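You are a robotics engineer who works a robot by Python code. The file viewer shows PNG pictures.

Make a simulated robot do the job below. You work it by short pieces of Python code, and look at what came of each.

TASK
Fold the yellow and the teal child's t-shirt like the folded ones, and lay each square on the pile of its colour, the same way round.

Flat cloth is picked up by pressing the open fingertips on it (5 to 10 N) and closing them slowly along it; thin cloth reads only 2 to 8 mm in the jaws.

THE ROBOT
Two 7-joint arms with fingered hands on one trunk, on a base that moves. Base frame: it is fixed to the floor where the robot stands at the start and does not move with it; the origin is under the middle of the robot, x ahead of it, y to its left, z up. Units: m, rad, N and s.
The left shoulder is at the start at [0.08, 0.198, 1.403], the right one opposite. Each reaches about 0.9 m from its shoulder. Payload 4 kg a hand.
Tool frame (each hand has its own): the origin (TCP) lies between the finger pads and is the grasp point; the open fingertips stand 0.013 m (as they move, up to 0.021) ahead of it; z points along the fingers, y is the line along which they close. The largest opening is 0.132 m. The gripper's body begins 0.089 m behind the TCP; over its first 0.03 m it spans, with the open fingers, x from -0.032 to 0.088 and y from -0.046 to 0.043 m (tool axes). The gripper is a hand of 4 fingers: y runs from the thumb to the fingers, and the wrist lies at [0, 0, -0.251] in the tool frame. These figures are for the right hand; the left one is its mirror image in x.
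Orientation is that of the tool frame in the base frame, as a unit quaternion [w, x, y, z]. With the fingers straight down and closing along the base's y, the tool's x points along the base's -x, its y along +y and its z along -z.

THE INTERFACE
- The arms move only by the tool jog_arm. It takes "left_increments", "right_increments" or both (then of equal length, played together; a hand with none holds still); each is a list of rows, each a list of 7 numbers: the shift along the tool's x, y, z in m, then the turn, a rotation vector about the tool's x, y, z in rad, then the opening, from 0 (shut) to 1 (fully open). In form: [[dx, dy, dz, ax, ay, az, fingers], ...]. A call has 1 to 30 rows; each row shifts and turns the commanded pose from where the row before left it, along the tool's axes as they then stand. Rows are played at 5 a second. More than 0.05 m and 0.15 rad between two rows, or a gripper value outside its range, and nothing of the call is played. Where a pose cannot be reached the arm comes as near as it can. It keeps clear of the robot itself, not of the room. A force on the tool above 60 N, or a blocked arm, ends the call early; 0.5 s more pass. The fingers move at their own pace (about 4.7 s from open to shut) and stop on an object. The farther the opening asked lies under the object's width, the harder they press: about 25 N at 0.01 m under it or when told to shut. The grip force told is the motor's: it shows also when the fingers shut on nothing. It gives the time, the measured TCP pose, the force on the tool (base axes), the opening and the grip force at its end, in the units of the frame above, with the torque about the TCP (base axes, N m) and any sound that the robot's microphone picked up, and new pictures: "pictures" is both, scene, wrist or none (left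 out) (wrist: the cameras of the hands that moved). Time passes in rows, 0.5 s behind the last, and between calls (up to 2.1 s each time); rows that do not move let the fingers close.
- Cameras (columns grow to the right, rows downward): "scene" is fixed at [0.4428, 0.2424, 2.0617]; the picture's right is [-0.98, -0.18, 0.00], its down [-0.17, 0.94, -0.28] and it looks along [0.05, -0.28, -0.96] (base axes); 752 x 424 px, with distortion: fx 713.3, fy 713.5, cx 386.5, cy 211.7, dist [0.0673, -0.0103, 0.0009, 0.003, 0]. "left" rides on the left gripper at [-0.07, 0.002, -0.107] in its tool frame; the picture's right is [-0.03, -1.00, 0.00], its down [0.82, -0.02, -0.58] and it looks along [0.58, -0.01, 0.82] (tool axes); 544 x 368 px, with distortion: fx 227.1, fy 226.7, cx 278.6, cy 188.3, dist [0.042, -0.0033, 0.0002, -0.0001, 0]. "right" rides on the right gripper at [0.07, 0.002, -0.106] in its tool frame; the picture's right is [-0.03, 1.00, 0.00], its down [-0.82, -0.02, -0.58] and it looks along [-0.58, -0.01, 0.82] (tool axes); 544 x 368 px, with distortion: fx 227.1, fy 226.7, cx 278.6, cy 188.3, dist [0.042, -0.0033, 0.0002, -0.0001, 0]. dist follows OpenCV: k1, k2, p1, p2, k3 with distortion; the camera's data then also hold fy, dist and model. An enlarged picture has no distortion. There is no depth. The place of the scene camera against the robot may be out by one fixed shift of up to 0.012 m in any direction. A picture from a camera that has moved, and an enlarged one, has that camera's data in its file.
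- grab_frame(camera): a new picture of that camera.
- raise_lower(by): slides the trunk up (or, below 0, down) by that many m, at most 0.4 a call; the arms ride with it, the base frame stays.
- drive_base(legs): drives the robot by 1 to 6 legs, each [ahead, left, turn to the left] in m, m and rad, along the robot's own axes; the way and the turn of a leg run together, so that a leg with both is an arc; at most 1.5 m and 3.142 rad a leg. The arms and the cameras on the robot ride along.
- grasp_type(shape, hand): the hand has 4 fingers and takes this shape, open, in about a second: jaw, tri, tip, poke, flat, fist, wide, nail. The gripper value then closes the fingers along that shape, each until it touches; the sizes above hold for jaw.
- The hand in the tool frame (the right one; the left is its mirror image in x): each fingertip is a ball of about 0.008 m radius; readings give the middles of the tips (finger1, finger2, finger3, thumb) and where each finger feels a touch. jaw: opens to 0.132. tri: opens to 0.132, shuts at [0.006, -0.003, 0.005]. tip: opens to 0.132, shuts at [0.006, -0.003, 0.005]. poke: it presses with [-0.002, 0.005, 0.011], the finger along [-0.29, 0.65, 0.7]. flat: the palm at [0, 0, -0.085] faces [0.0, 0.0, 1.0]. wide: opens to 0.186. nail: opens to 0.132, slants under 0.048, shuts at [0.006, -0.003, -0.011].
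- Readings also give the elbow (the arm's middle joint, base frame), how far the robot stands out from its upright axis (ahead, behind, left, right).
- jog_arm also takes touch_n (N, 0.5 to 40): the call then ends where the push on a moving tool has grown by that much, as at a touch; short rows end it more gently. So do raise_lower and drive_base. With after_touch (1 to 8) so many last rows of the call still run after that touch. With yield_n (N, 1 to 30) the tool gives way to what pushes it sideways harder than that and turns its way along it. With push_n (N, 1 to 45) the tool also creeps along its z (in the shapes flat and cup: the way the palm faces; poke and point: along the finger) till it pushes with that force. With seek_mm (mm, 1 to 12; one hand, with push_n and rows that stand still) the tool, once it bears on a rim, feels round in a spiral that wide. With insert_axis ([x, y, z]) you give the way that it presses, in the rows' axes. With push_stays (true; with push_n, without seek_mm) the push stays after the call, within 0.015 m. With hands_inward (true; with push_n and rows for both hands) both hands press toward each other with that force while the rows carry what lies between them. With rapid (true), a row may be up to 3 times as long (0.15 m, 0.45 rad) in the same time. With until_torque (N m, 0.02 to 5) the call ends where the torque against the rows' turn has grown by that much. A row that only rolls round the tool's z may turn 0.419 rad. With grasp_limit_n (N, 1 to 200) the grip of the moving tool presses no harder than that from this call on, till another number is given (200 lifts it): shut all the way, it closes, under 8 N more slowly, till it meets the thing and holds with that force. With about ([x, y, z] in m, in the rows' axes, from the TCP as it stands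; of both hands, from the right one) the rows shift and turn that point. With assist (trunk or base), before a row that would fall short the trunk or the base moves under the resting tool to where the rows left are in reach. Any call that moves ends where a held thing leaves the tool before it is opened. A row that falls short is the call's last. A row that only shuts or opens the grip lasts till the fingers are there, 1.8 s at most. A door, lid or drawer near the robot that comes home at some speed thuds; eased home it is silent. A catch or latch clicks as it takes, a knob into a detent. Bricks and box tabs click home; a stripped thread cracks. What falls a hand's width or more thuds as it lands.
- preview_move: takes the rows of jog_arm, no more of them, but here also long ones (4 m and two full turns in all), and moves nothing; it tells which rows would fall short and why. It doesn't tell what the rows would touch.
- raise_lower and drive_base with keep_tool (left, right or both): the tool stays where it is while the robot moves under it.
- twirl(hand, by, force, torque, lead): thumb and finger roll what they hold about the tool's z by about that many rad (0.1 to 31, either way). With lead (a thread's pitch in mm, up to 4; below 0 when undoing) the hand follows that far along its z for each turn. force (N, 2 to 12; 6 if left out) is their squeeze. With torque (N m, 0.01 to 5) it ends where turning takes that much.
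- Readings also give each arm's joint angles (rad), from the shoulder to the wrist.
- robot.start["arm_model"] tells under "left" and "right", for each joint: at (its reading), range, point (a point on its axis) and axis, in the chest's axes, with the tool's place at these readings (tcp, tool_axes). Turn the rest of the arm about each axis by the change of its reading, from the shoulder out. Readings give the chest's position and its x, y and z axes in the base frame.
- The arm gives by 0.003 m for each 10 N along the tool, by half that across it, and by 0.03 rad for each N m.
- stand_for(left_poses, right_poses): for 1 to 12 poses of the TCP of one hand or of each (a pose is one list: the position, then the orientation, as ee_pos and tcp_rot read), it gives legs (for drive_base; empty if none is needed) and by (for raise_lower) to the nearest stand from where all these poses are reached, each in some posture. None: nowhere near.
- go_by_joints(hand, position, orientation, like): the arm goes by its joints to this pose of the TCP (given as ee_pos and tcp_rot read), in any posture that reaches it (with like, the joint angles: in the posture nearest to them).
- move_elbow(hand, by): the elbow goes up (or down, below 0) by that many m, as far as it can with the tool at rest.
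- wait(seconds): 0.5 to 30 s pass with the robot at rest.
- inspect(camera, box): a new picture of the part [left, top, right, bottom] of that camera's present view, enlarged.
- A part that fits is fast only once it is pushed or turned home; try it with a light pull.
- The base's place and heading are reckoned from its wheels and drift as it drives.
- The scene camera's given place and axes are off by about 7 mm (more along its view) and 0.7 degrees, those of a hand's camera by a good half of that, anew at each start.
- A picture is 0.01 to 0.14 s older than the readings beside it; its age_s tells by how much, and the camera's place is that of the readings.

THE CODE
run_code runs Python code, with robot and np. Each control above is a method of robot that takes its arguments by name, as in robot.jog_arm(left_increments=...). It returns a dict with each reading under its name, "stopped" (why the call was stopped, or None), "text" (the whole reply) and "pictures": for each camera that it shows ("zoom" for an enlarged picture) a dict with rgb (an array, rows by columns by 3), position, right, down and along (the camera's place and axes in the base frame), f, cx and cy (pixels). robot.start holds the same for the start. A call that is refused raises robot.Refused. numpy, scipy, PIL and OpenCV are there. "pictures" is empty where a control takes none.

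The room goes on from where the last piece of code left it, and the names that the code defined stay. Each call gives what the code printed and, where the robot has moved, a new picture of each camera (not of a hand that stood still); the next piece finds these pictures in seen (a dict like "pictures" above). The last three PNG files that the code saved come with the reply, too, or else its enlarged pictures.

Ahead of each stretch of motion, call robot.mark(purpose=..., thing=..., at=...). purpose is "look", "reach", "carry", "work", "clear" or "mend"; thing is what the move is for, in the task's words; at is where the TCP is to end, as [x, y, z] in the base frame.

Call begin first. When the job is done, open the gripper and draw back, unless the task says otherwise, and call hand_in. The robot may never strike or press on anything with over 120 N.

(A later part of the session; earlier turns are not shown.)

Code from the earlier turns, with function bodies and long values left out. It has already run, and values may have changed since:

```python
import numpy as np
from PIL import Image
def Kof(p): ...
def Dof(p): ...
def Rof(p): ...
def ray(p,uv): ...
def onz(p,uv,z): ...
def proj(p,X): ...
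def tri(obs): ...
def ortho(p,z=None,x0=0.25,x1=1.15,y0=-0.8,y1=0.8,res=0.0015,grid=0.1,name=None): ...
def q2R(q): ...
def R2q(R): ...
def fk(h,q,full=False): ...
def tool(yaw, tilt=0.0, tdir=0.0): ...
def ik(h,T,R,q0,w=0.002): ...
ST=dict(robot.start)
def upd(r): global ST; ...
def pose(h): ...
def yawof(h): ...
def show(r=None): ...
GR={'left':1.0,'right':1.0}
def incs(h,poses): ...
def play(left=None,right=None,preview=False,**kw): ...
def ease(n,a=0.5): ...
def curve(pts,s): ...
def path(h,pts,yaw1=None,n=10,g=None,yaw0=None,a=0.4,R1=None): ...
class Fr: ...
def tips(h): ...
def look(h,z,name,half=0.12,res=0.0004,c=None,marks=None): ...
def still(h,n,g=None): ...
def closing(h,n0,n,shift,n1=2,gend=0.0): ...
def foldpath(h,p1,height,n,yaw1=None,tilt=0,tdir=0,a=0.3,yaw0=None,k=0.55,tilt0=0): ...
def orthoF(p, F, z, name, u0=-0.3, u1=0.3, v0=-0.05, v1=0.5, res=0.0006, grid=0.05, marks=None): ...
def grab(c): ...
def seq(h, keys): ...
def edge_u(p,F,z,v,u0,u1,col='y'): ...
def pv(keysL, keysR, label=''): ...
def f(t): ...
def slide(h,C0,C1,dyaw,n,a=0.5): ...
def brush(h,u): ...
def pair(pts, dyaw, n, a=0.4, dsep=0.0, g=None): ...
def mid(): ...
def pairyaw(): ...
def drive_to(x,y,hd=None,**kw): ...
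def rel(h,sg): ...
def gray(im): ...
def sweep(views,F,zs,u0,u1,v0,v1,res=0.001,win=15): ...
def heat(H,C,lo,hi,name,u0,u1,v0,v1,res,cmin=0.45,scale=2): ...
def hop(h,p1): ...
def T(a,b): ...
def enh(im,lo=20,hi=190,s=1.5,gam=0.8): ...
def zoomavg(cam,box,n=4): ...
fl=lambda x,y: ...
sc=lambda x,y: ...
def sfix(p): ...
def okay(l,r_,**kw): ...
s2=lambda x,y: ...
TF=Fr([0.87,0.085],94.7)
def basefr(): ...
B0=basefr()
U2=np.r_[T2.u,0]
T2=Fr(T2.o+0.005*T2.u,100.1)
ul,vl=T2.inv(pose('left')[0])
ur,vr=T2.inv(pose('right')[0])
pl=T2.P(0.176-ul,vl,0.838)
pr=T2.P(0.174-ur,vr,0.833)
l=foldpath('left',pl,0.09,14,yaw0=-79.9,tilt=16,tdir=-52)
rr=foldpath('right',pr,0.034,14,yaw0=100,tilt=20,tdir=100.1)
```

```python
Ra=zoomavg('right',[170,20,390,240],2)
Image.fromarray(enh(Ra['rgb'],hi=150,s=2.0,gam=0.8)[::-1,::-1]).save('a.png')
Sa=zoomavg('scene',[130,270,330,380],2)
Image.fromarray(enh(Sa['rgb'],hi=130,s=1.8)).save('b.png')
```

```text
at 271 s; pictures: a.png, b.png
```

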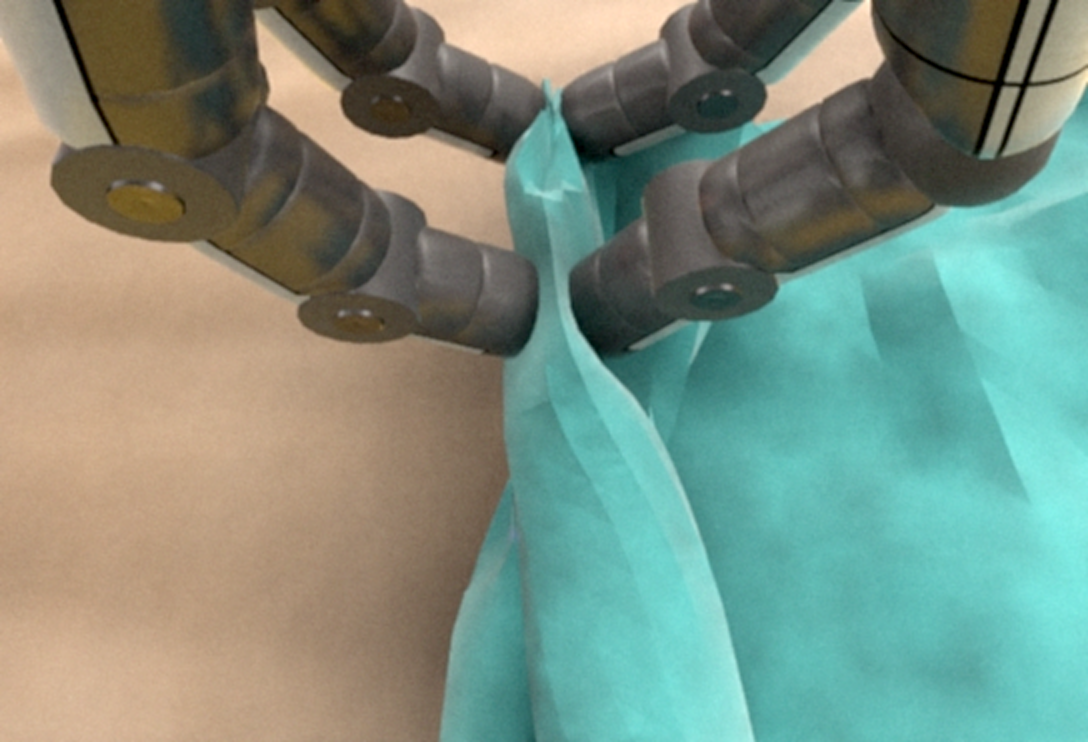

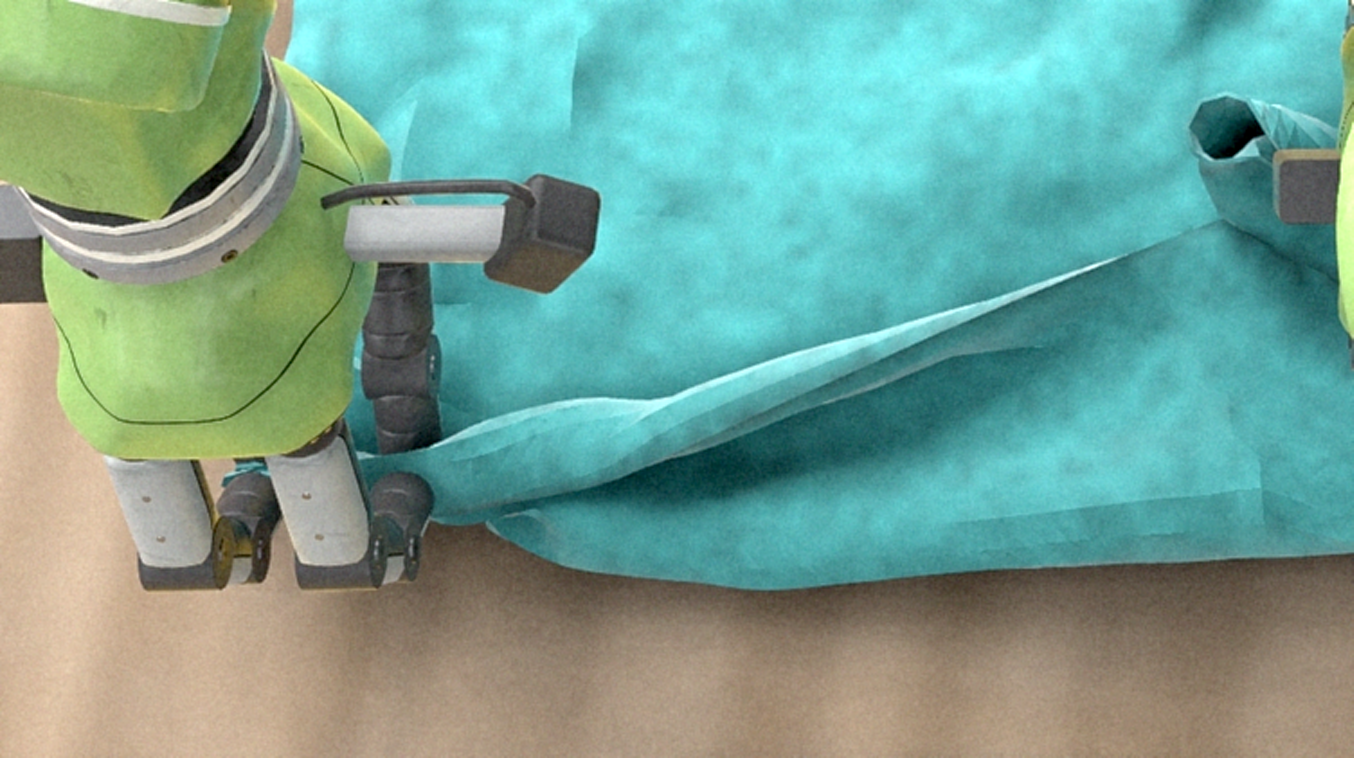

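```python
ul,_=T2.inv(pose('left')[0]);ur,_=T2.inv(pose('right')[0])
TLn=tool(-79.9,12,-52);TRn=tool(100.1)
l=seq('left',[(2,T2.P(ul-0.004,vl,0.831),TLn,0),(4,T2.P(ul-0.018,vl,0.832),TLn,0.29),(5,T2.P(-0.072,vl,0.833),TLn,0.29),(4,T2.P(-0.03,vl-0.02,0.90),tool(-79.9,8,-52),0.29)])
rr=seq('right',[(2,T2.P(ur+0.006,vr,0.826),tool(100.1,14,100.1),0),(4,T2.P(ur-0.006,vr,0.824),tool(100.1,6,100.1),0.25),(5,T2.P(-0.012,vr,0.824),TRn,0.25),(4,T2.P(-0.07,vr+0.02,0.90),TRn,0.25)])
robot.mark(purpose='clear',thing='teal t-shirt: let go of the left flap',at=list(map(float,l[-1][0])))
if okay(l,rr):
    r=play(l,rr);show(r)
    Sa=zoomavg('scene',[130,200,430,380],2)
    Image.fromarray(enh(Sa['rgb'],hi=140,s=1.7)).save('b.png')
```

```text
NOT OK: left hand would fall short: row 10, 11 (row 10: the arm would meet the other arm; short by 0.004 m and 0.0 rad; another posture of the arm reaches the last pose; with assist the robot looks for a place from which the rows are in reach)
at 271 s; pictures: scene
```

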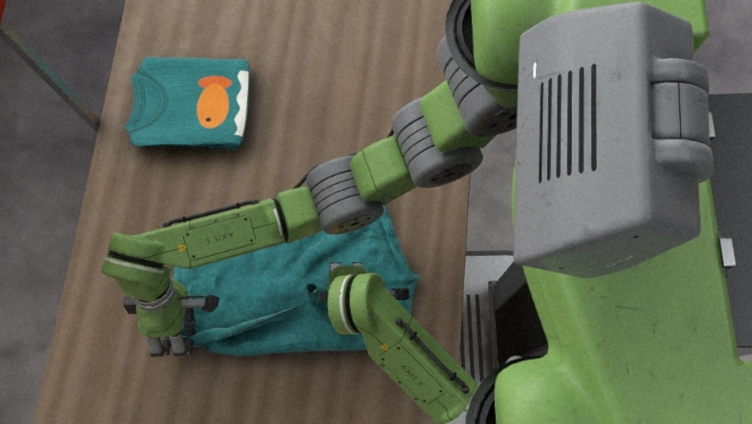

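```python
print(pose('left')[0],pose('right')[0],GR, ul,vl,ur,vr)
p=grab('scene')
orthoF(sfix(p),T2,0.805,'s.png',-0.35,0.35,-0.1,0.55)
from PIL import Image
Image.fromarray(grab('left')['rgb']).save('l.png')
Image.fromarray(grab('right')['rgb']).save('r.png')
```

```text
[0.5331 0.0307 0.8359] [0.7952 0.1524 0.8294] {'left': 0.0, 'right': 0.0} -0.016026416264642147 0.3038060621052566 0.057824001829537015 0.023738957935380865
at 271 s; pictures: s.png, l.png, r.png
```

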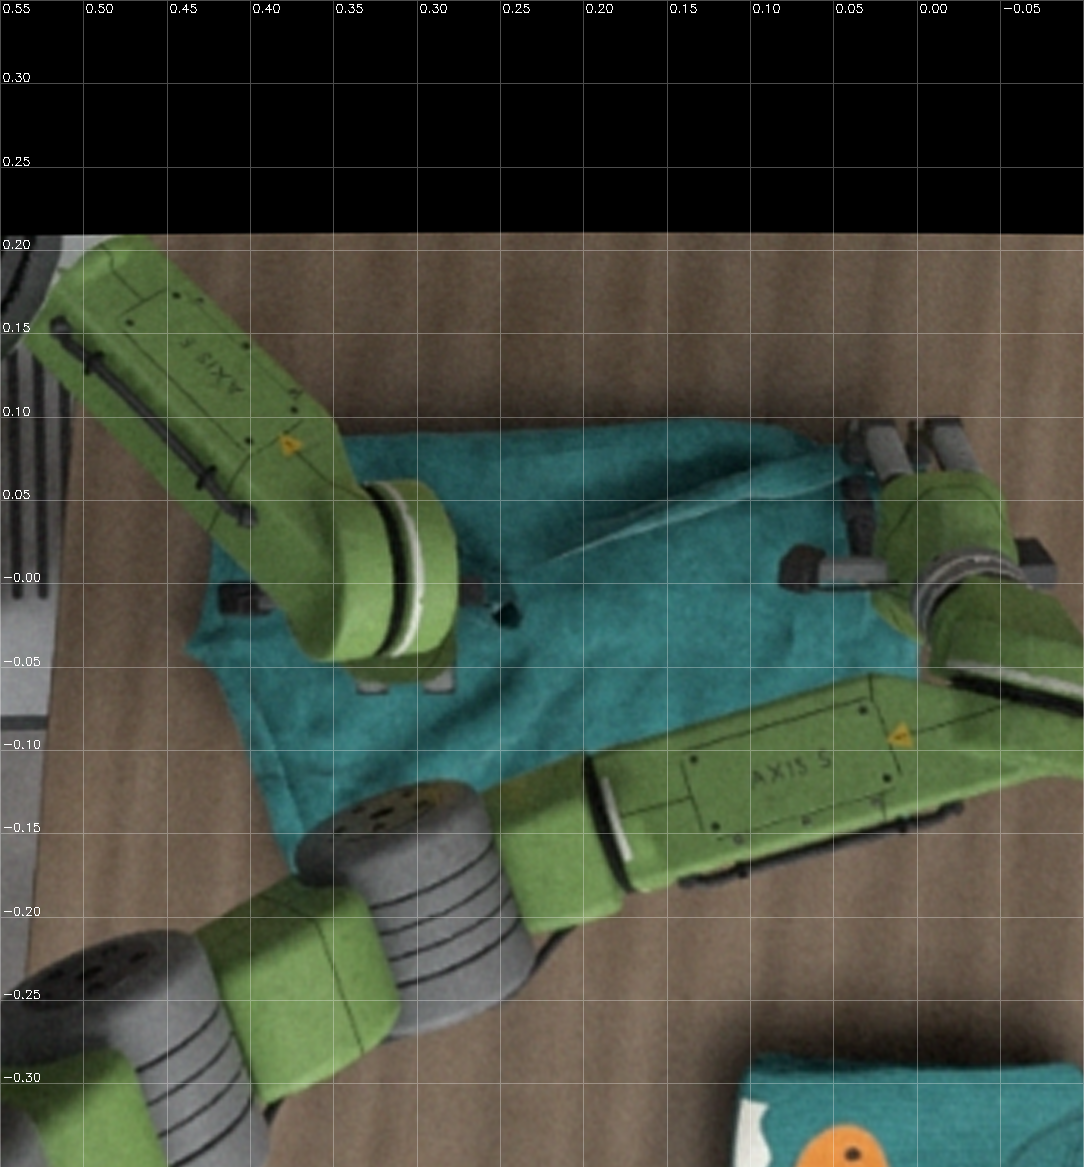

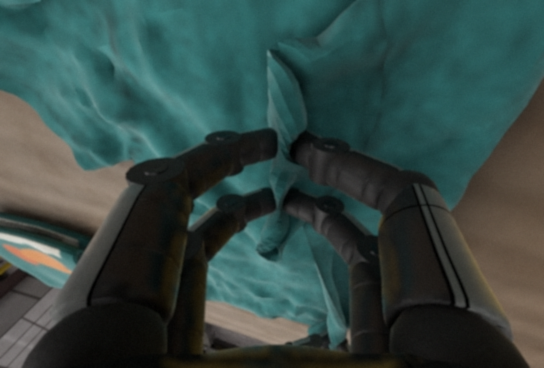

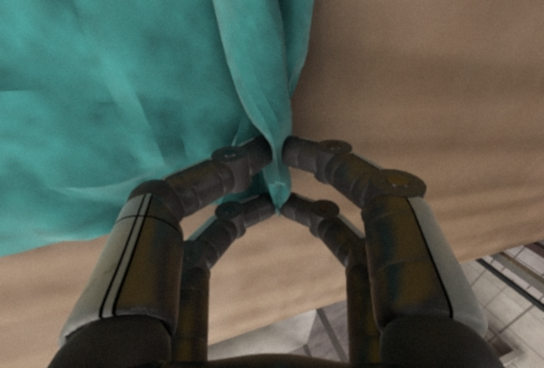

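```python
TLn=tool(-79.9,17,-52);TRn=tool(100.1,4,100.1)
l=seq('left',[(2,T2.P(ul-0.004,vl,0.831),TLn,0),(4,T2.P(ul-0.018,vl,0.832),TLn,0.29),(6,T2.P(-0.066,vl,0.833),TLn,0.29),(4,T2.P(-0.03,vl-0.02,0.90),tool(-79.9,14,-52),0.29)])
rr=seq('right',[(2,T2.P(ur+0.006,vr,0.826),tool(100.1,14,100.1),0),(4,T2.P(ur-0.006,vr,0.824),tool(100.1,6,100.1),0.25),(5,T2.P(-0.012,vr,0.824),TRn,0.25),(5,T2.P(-0.10,vr+0.03,0.91),tool(100.1),0.27)])
print(len(l),len(rr))
if okay(l,rr):
    robot.mark(purpose='clear',thing="teal t-shirt's left side",at=[float(x) for x in l[-1][0]])
    r=play(l,rr);show(r)
    orthoF(sfix(grab('scene')),T2,0.805,'s.png',-0.35,0.25,-0.1,0.55)
    orthoF(grab('left'),T2,0.81,'l.png',-0.3,0.25,-0.1,0.5)
    orthoF(grab('right'),T2,0.81,'r.png',-0.3,0.25,-0.1,0.5)
```

```text
16 16
t 274.2 base [0.2504, 0.0104, 0.17] chest z 1.3009
  left [0.5546 0.0206 0.9006] yaw -80.4 z [ 0.15 -0.19 -0.97] w 0.039 gf 0.1 F [1.0, -0.5, -0.1] q [-0.77 -0.72  1.09  1.71  0.93 -2.32  0.09]
  right [ 0.7944 -0.0095  0.9102] yaw 100.2 z [ 0.    0.01 -1.  ] w 0.0347 gf 0.0 F [0.9, -0.5, 0.9] q [-0.18  0.07  0.86  1.09  2.    2.71  0.59]
   left joints allow a turn about the tool's z of : [3.491, -3.142]
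   right joints allow a turn about the tool's z of : [2.443, -4.014]
   stops so far : 1
at 274 s; pictures: scene, right, left, s.png, l.png, r.png
```

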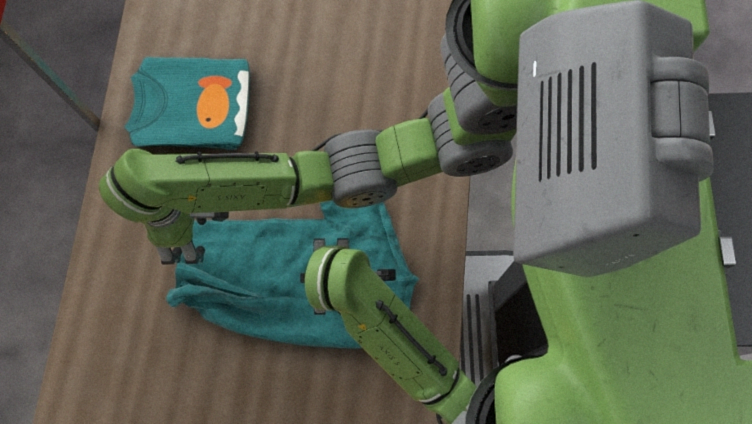

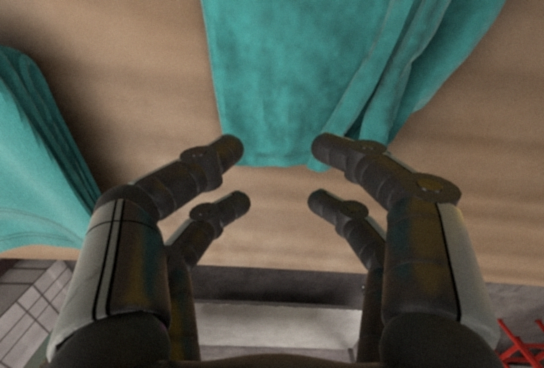

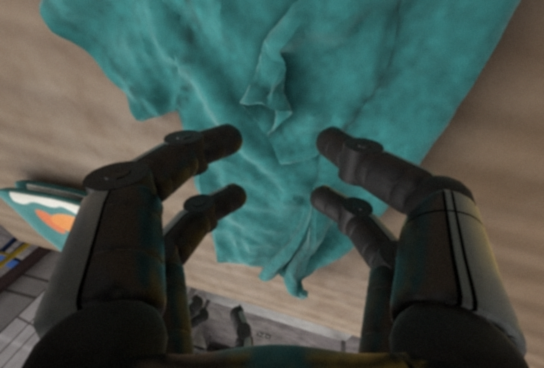

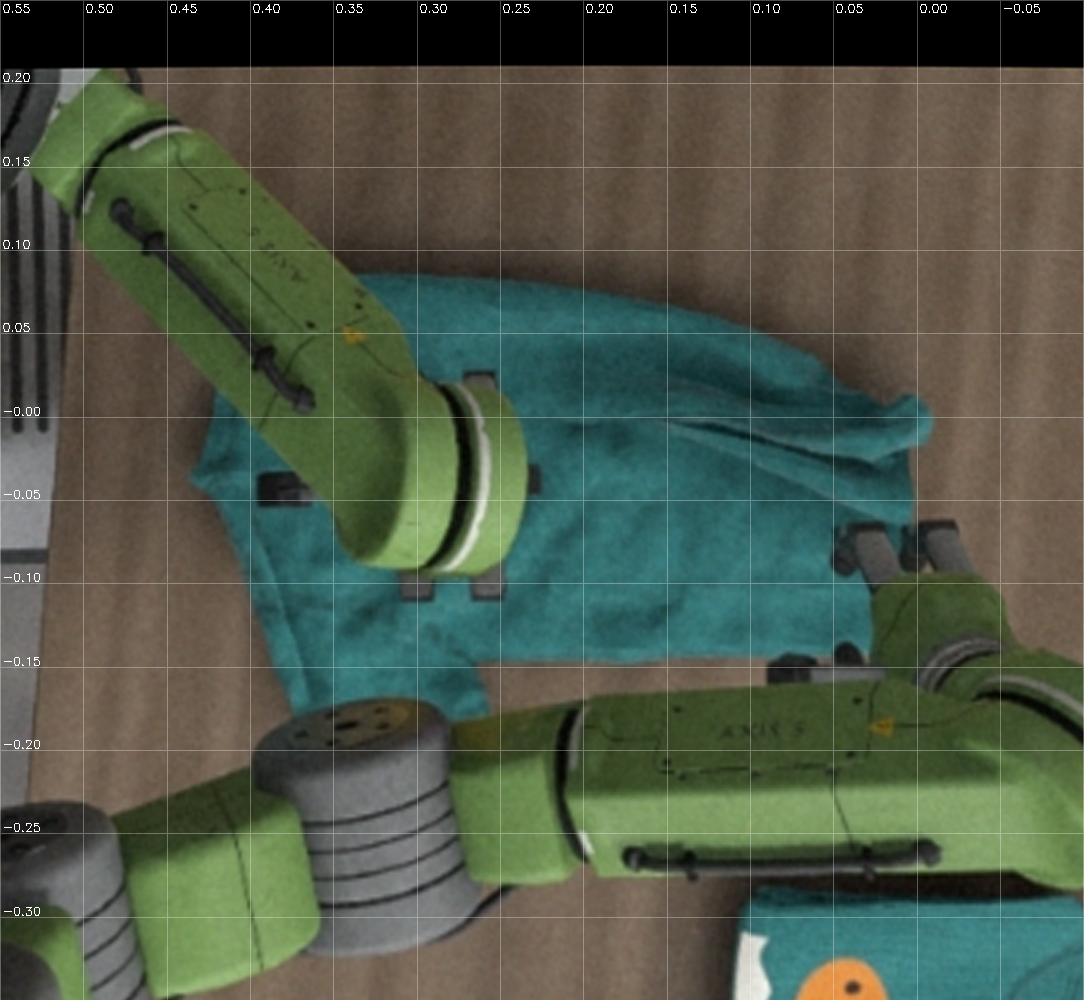

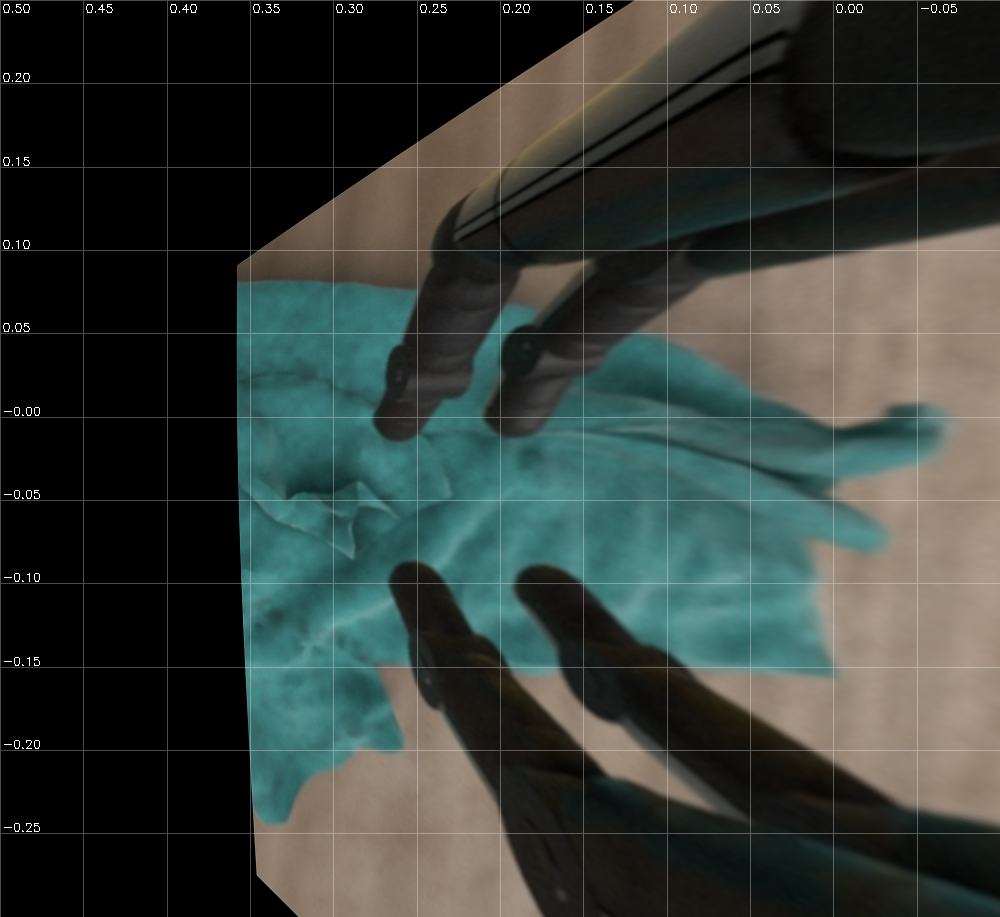

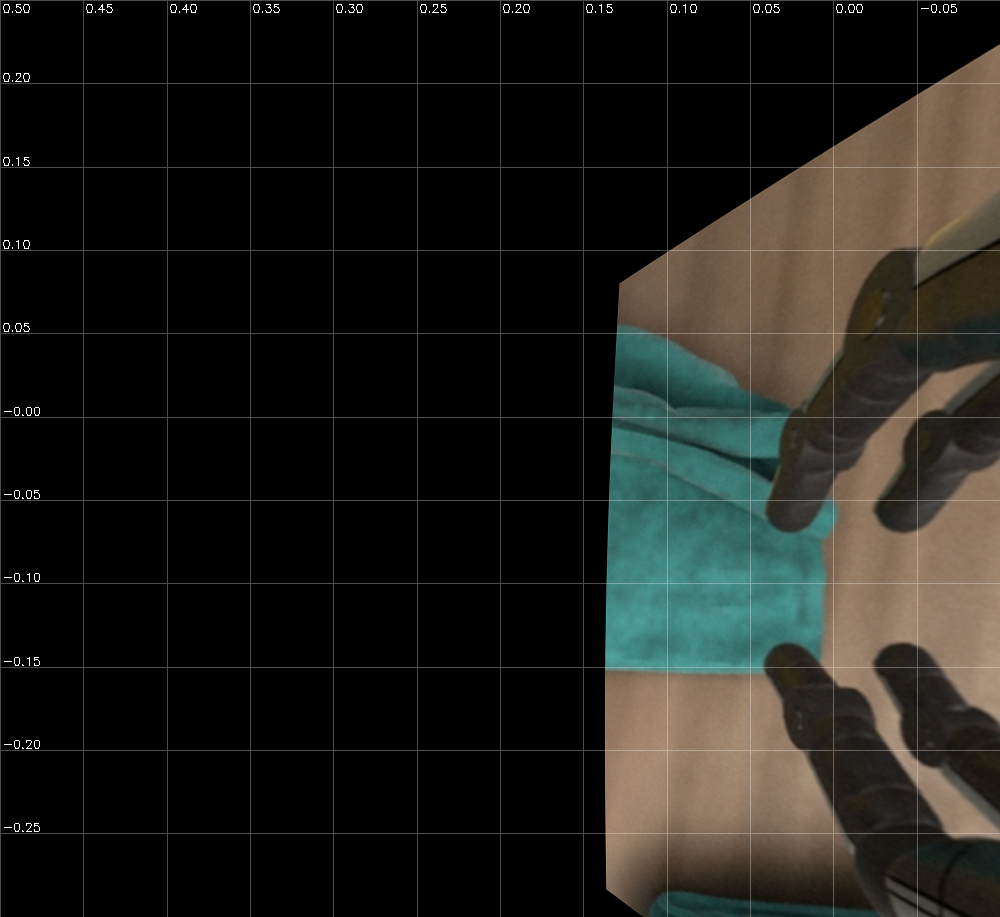

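```python
z1=zoomavg('scene',[150,190,330,350],6);Image.fromarray(enh(z1['rgb'],0,150,1,0.9)).save('a.png')
z2=zoomavg('right',[190,0,510,200],6);Image.fromarray(enh(z2['rgb'],0,200,1,0.9)).save('b.png')
z3=zoomavg('left',[200,120,400,320],6);Image.fromarray(enh(z3['rgb'],0,180,1,0.9)).save('c.png')
```

```text
at 274 s; pictures: a.png, b.png, c.png
```

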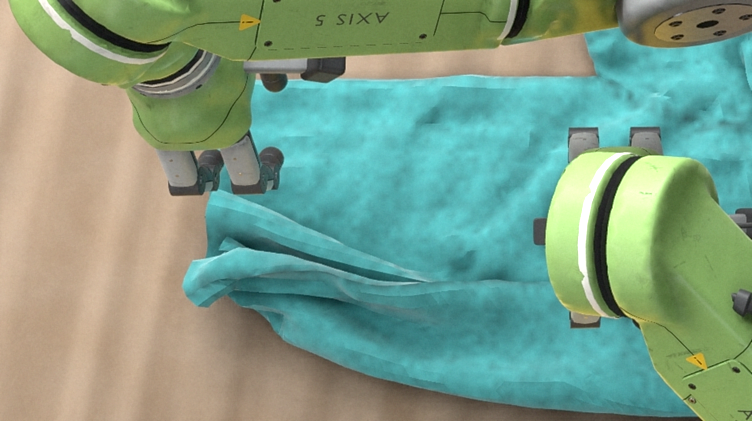

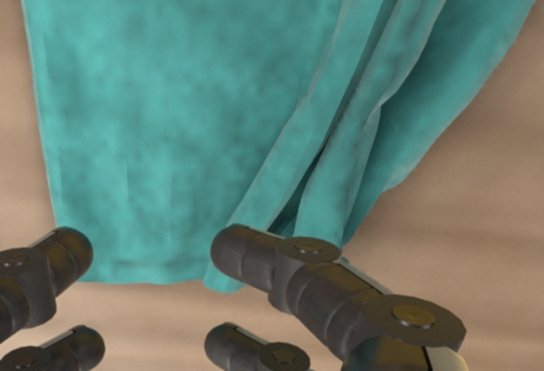

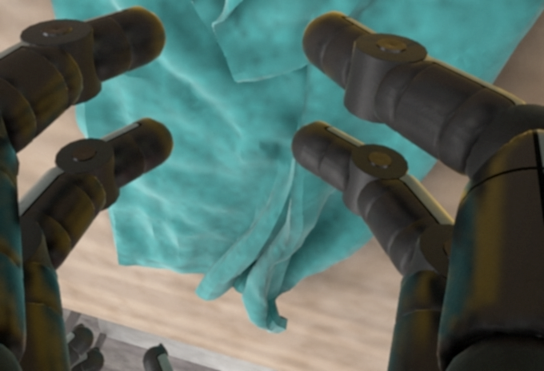

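```python
def T(*a):
    x=tri(*a);return x
s1=sfix(z1)
for nm,obs in dict(inner=[(s1,(212,193)),(z2,(208,284)),(z3,(200,295))],outer=[(s1,(195,303)),(z3,(283,325))],outer2=[(s1,(186,278)),(z3,(255,325))]).items():
    try:
        x=tri(obs);print(nm,x)
    except Exception as e: print(e)
z4=zoomavg('scene',[158,245,258,335],8);Image.fromarray(enh(z4['rgb'],0,150,1.6,1.0)).save('a.png')
z5=zoomavg('left',[245,215,335,305],8);Image.fromarray(enh(z5['rgb'],0,180,1.8,1.0)).save('c.png')
z6=zoomavg('right',[300,40,450,180],8);Image.fromarray(enh(z6['rgb'],0,200,1.8,0.9)).save('b.png')
```

```text
inner (array([0.8304, 0.0322, 0.8242]), [np.float64(0.008531541404658402), np.float64(0.004575527870565626), np.float64(0.004925318170475927)])
outer (array([0.8194, 0.1087, 0.8339]), [np.float64(0.007258817618219377), np.float64(0.00725881761821936)])
outer2 (array([0.8294, 0.0905, 0.8357]), [np.float64(0.010612199785977865), np.float64(0.010612199785977805)])
at 274 s; pictures: a.png, c.png, b.png
```

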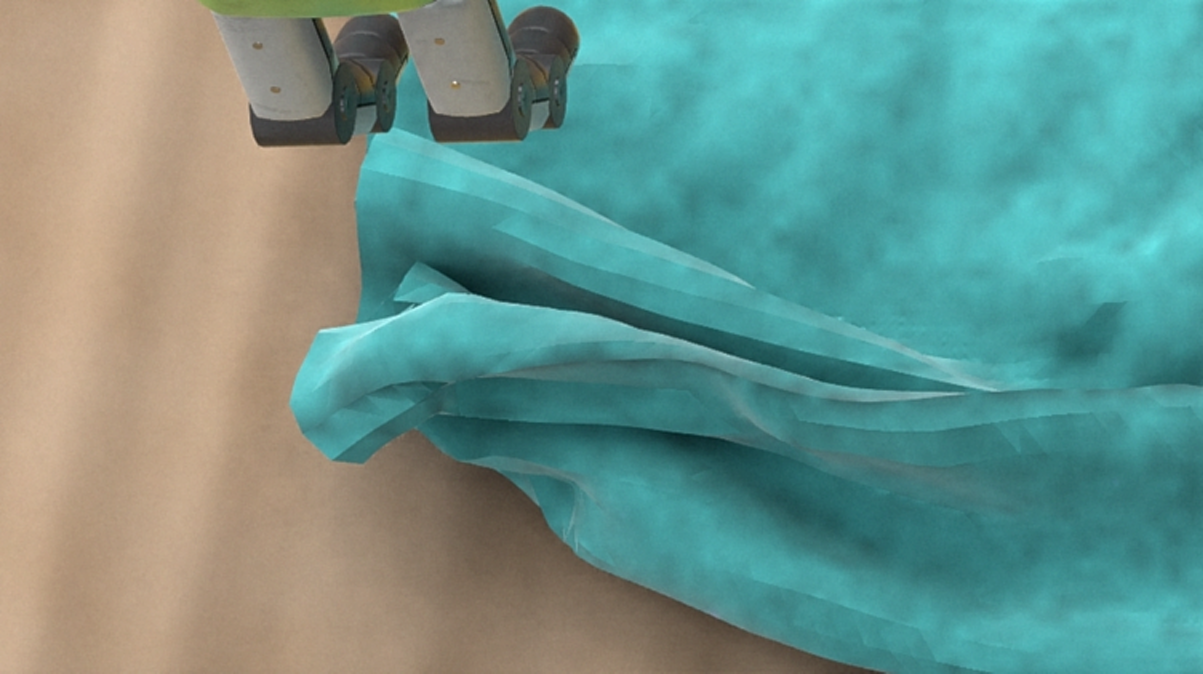

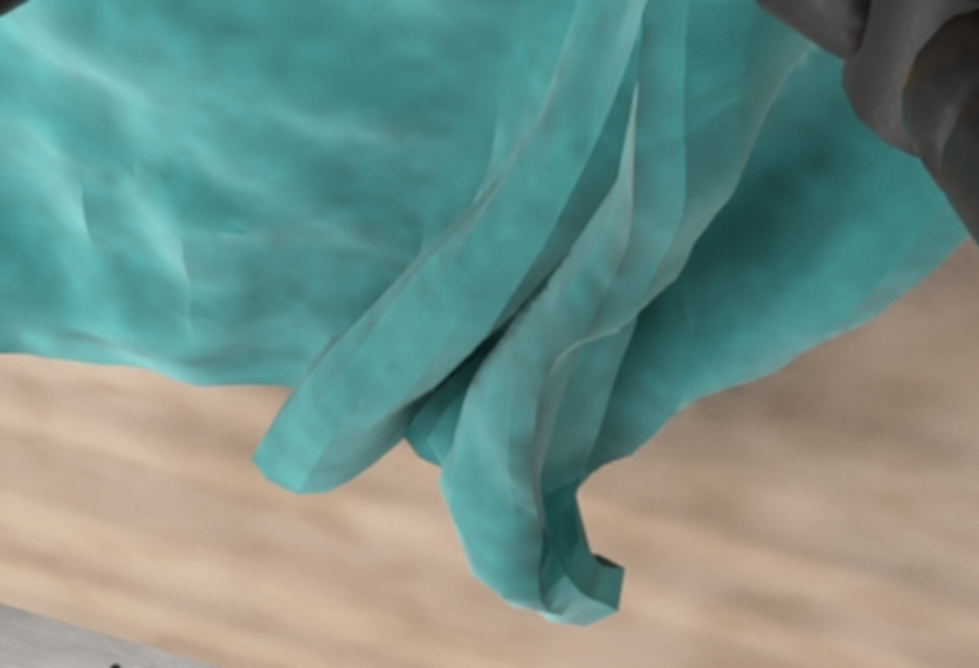

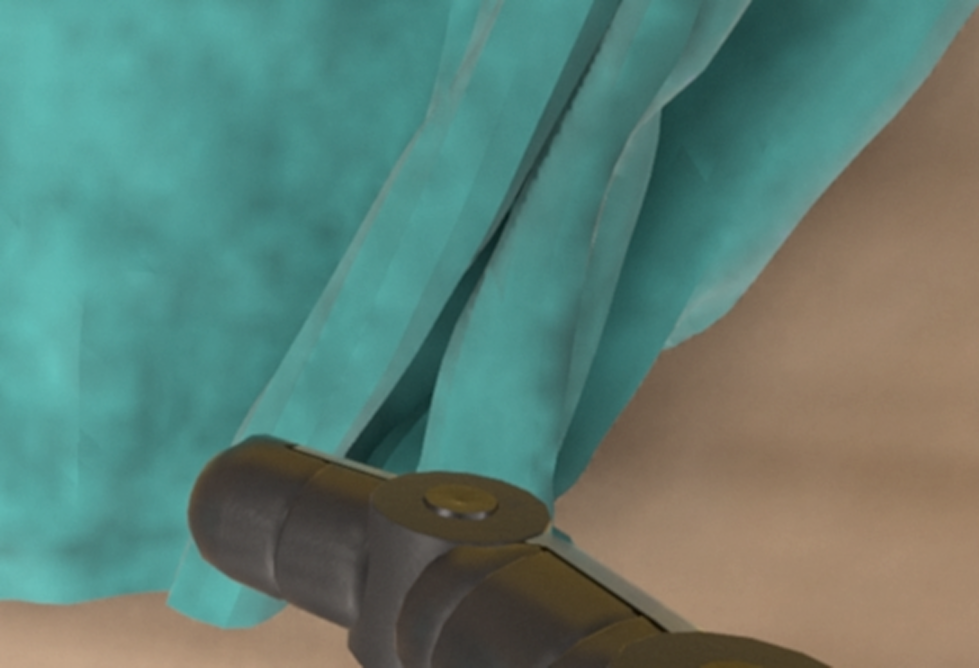

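```python
z7=zoomavg('left',[170,0,430,190],8);Image.fromarray(enh(z7['rgb'],0,170,1.8,1.0)).save('a.png')
orthoF(sfix(z4),T2,0.83,'b.png',-0.1,0.1,-0.03,0.2,res=0.00025,grid=0.02)
orthoF(z7,T2,0.818,'c.png',-0.15,0.12,0.17,0.38,res=0.0003,grid=0.02)
```

```text
at 274 s; pictures: a.png, b.png, c.png
```

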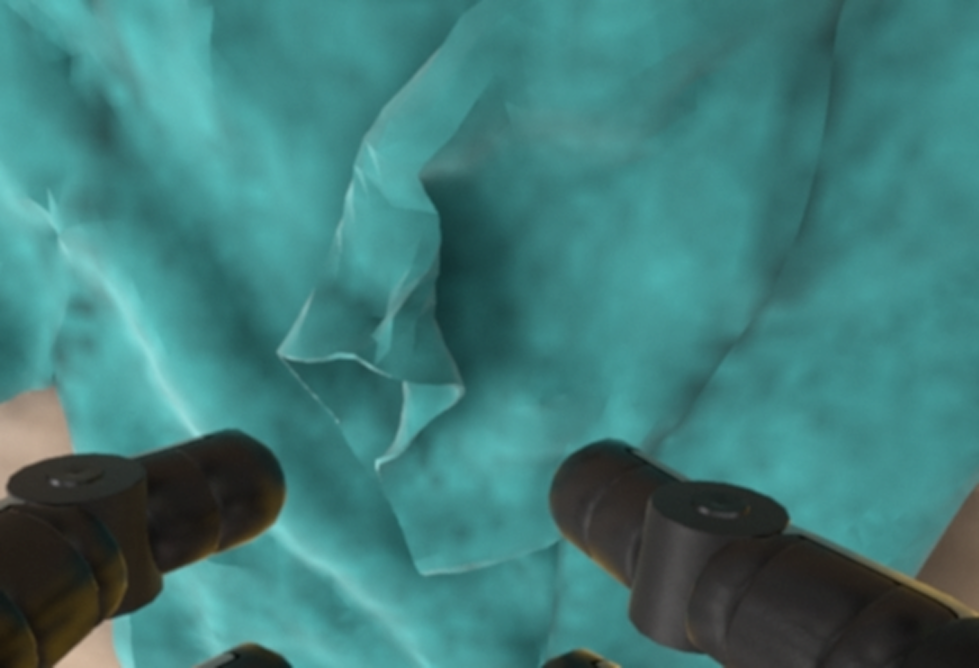

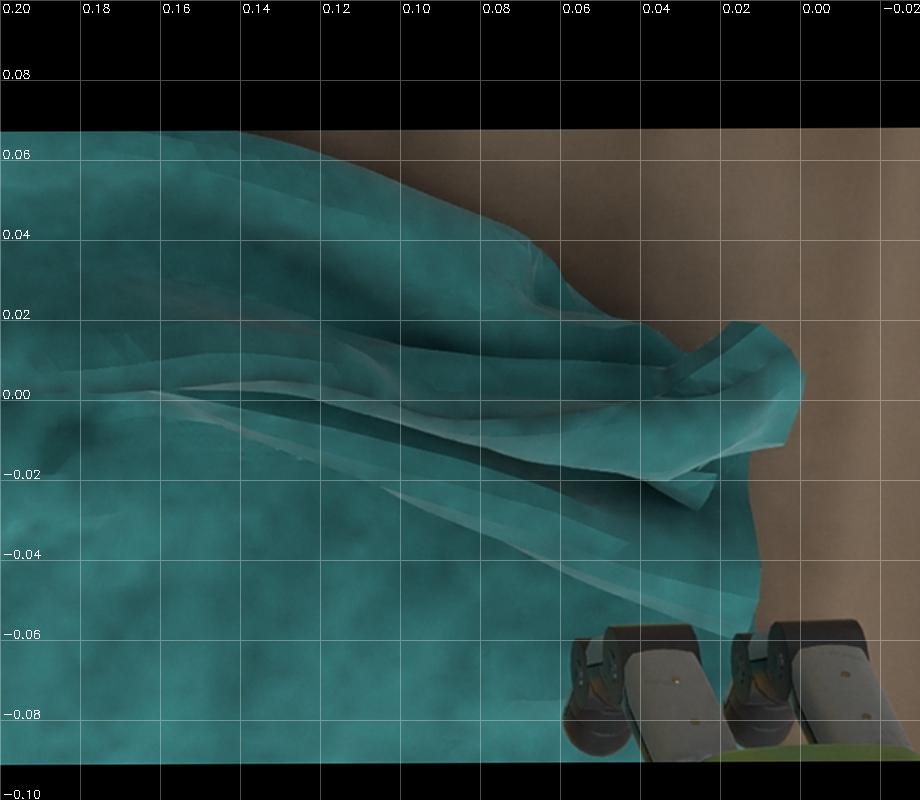

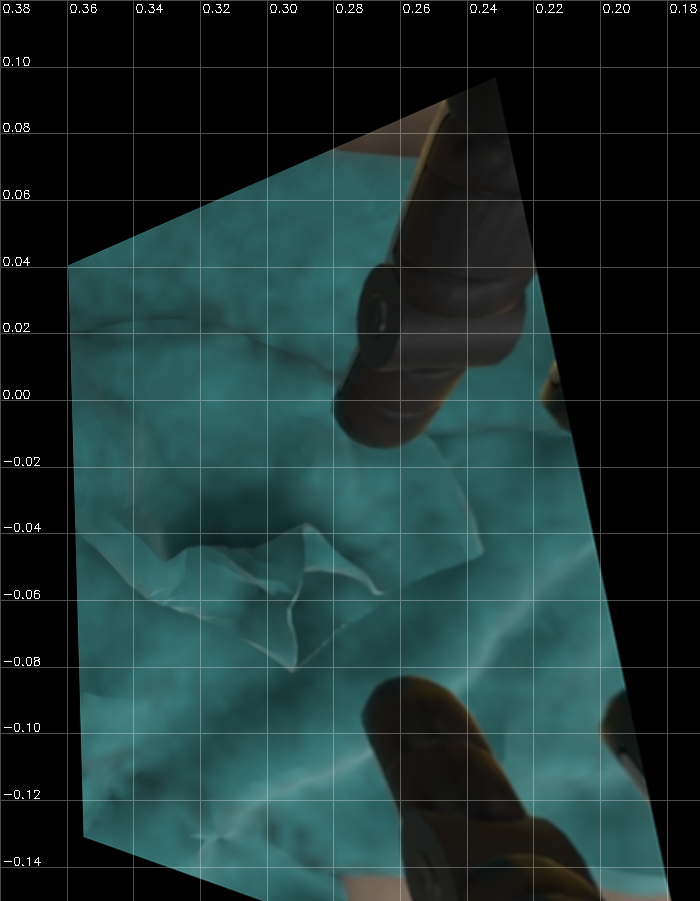

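```python
robot.mark(purpose='mend',thing="teal t-shirt's pleated hem",at=[float(x) for x in T2.P(-0.005,0.03,0.875)])
l=path('left',[T2.P(-0.005,0.15,0.905),T2.P(0.0,0.03,0.878)],n=12,g=0.36,R1=tool(-79.9,6,-79.9))
rr=path('right',[T2.P(-0.12,0.045,0.88),T2.P(-0.122,0.04,0.83)],n=12,g=0.2,R1=tool(100.1,0,0))
if okay(l,rr):
    r=play(l,rr);show(r)
    z7=zoomavg('left',[130,20,430,260],6);Image.fromarray(enh(z7['rgb'],0,170,1.6,1.0)).save('a.png')
    orthoF(z7,T2,0.83,'b.png',-0.1,0.1,-0.03,0.15,res=0.00025,grid=0.02,marks=tips('left'))
    orthoF(grab('right'),T2,0.808,'c.png',-0.2,0.0,-0.03,0.15,res=0.00025,grid=0.02,marks=tips('right'))
```

```text
t 277.7 base [0.2504, 0.0105, 0.17] chest z 1.3009
  left [0.8012 0.0948 0.878 ] yaw -79.9 z [ 0.02 -0.11 -0.99] w 0.048 gf 0.0 F [-0.5, 1.6, -0.2] q [-0.37  0.26  0.72  0.88  0.94 -2.29 -0.34]
  right [ 0.8119 -0.0276  0.8293] yaw 100.3 z [ 0. -0. -1.] w 0.0273 gf 0.0 F [0.3, 0.0, 1.6] q [-0.14  0.14  0.6   1.09  2.28  2.33  0.84]
   left joints allow a turn about the tool's z of : [2.793, -3.491]
   right joints allow a turn about the tool's z of : [2.269, -4.014]
   stops so far : 1
at 278 s; pictures: scene, right, left, a.png, b.png, c.png
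```

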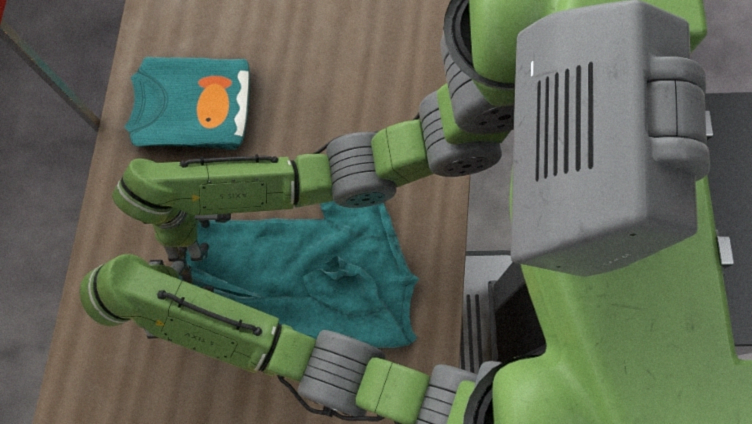

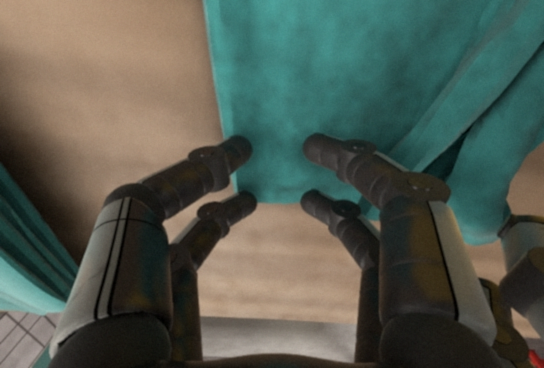

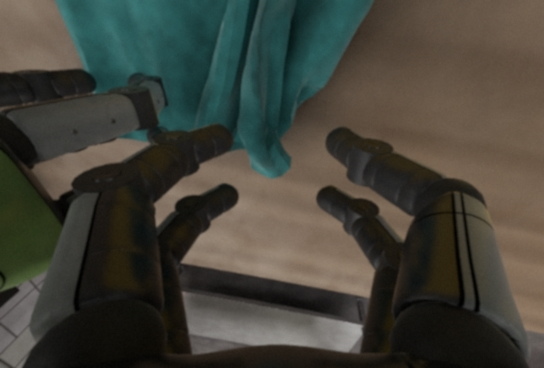

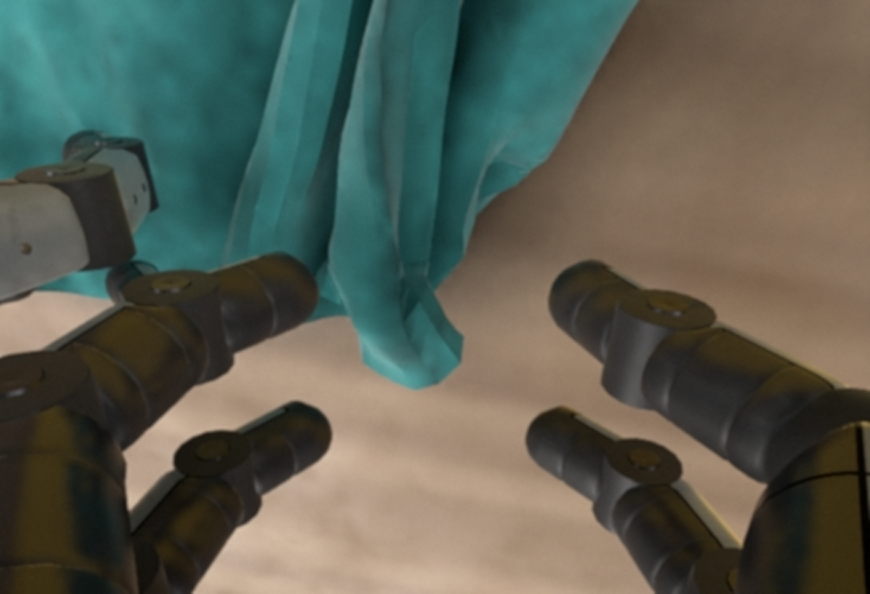

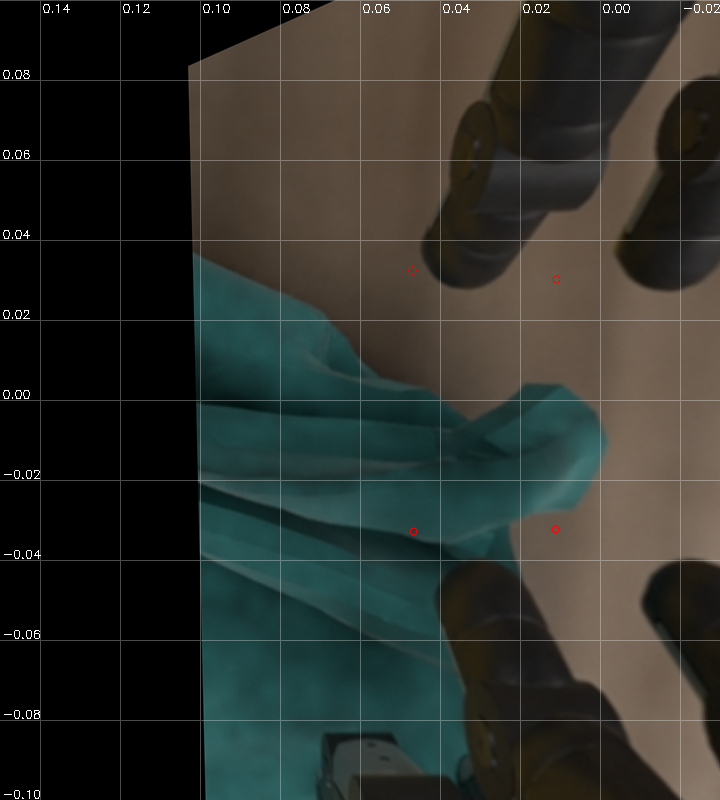

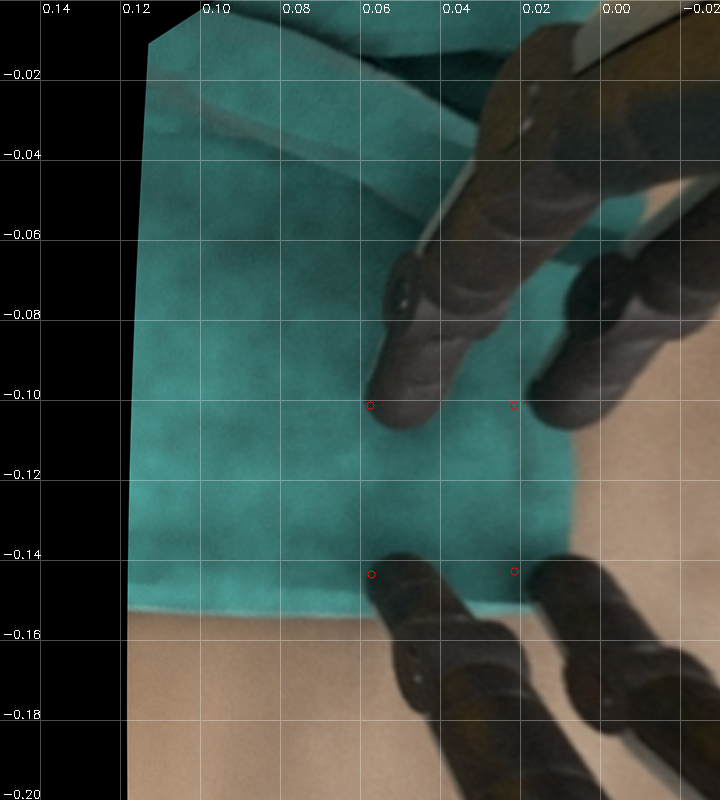

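```python
TLm=tool(-79.9,7,-79.9)
l=path('left',[T2.P(-0.012,0.031,0.855),T2.P(-0.016,0.031,0.827)],n=6,g=0.32,R1=TLm)
rr=path('right',[T2.P(-0.126,0.04,0.817)],n=6,g=0.2,R1=tool(100.1,0,0))
if okay(l,rr):
    r=play(l,rr);show(r)
    r=play(None,still('right',3),push_n=5,push_stays=True);show(r)
    Image.fromarray(enh(zoomavg('left',[130,40,430,280],3)['rgb'],0,170,1.4,1.0)).save('a.png')
    r=play(closing('left',0,6,[0,0,0],n1=2),None);show(r)
    Image.fromarray(enh(zoomavg('left',[130,40,430,280],3)['rgb'],0,170,1.4,1.0)).save('b.png')
```

```text
t 279.3 base [0.2504, 0.0105, 0.17] chest z 1.301
  left [0.8006 0.0786 0.8271] yaw -79.9 z [ 0.02 -0.11 -0.99] w 0.0421 gf 0.2 F [1.9, 1.4, 0.1] q [-0.39  0.3   0.58  0.86  0.82 -2.09 -0.44]
  right [ 0.8118 -0.031   0.8173] yaw 99.8 z [-0. -0. -1.] w 0.0269 gf 0.1 F [-0.1, 0.2, 0.1] q [-0.13  0.15  0.57  1.09  2.31  2.28  0.87]
   left joints allow a turn about the tool's z of : [2.618, -3.665]
   right joints allow a turn about the tool's z of : [2.094, -4.014]
   stops so far : 1
t 280.4 base [0.2504, 0.0105, 0.17] chest z 1.301
  left [0.8002 0.0788 0.8274] yaw -79.9 z [ 0.02 -0.11 -0.99] w 0.0421 gf 0.1 F [2.0, 1.6, -0.1] q [-0.39  0.3   0.58  0.86  0.82 -2.09 -0.44]
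  right [ 0.8122 -0.031   0.816 ] yaw 99.8 z [ 0.  0. -1.] w 0.0269 gf 0.0 F [-1.1, -0.4, 5.2] q [-0.13  0.15  0.56  1.09  2.32  2.27  0.88]
   left_mean force : [1.98, 1.52, 0.06]
   right_mean force : [-0.75, -0.1, 3.89]
   right_still pressing with : 5
   right joints allow a turn about the tool's z of : [2.094, -4.014]
   stops so far : 1
t 282.6 base [0.2504, 0.0105, 0.17] chest z 1.301
  left [0.8002 0.0788 0.8276] yaw -79.9 z [ 0.02 -0.11 -0.99] w 0.0137 gf 24.9 F [1.9, 1.6, 0.1] q [-0.39  0.3   0.58  0.86  0.82 -2.09 -0.44]
  right [ 0.8122 -0.0309  0.8163] yaw 99.8 z [ 0.  0. -1.] w 0.0261 gf 0.1 F [-0.9, -0.4, 5.6] q [-0.13  0.15  0.56  1.09  2.32  2.27  0.88]
   left_mean force : [1.87, 1.55, 0.03]
   right_mean force : [-1.01, -0.35, 5.28]
   right_still pressing with : 5
   left joints allow a turn about the tool's z of : [2.618, -3.665]
   stops so far : 1
at 283 s; pictures: scene, right, left, a.png, b.png
```

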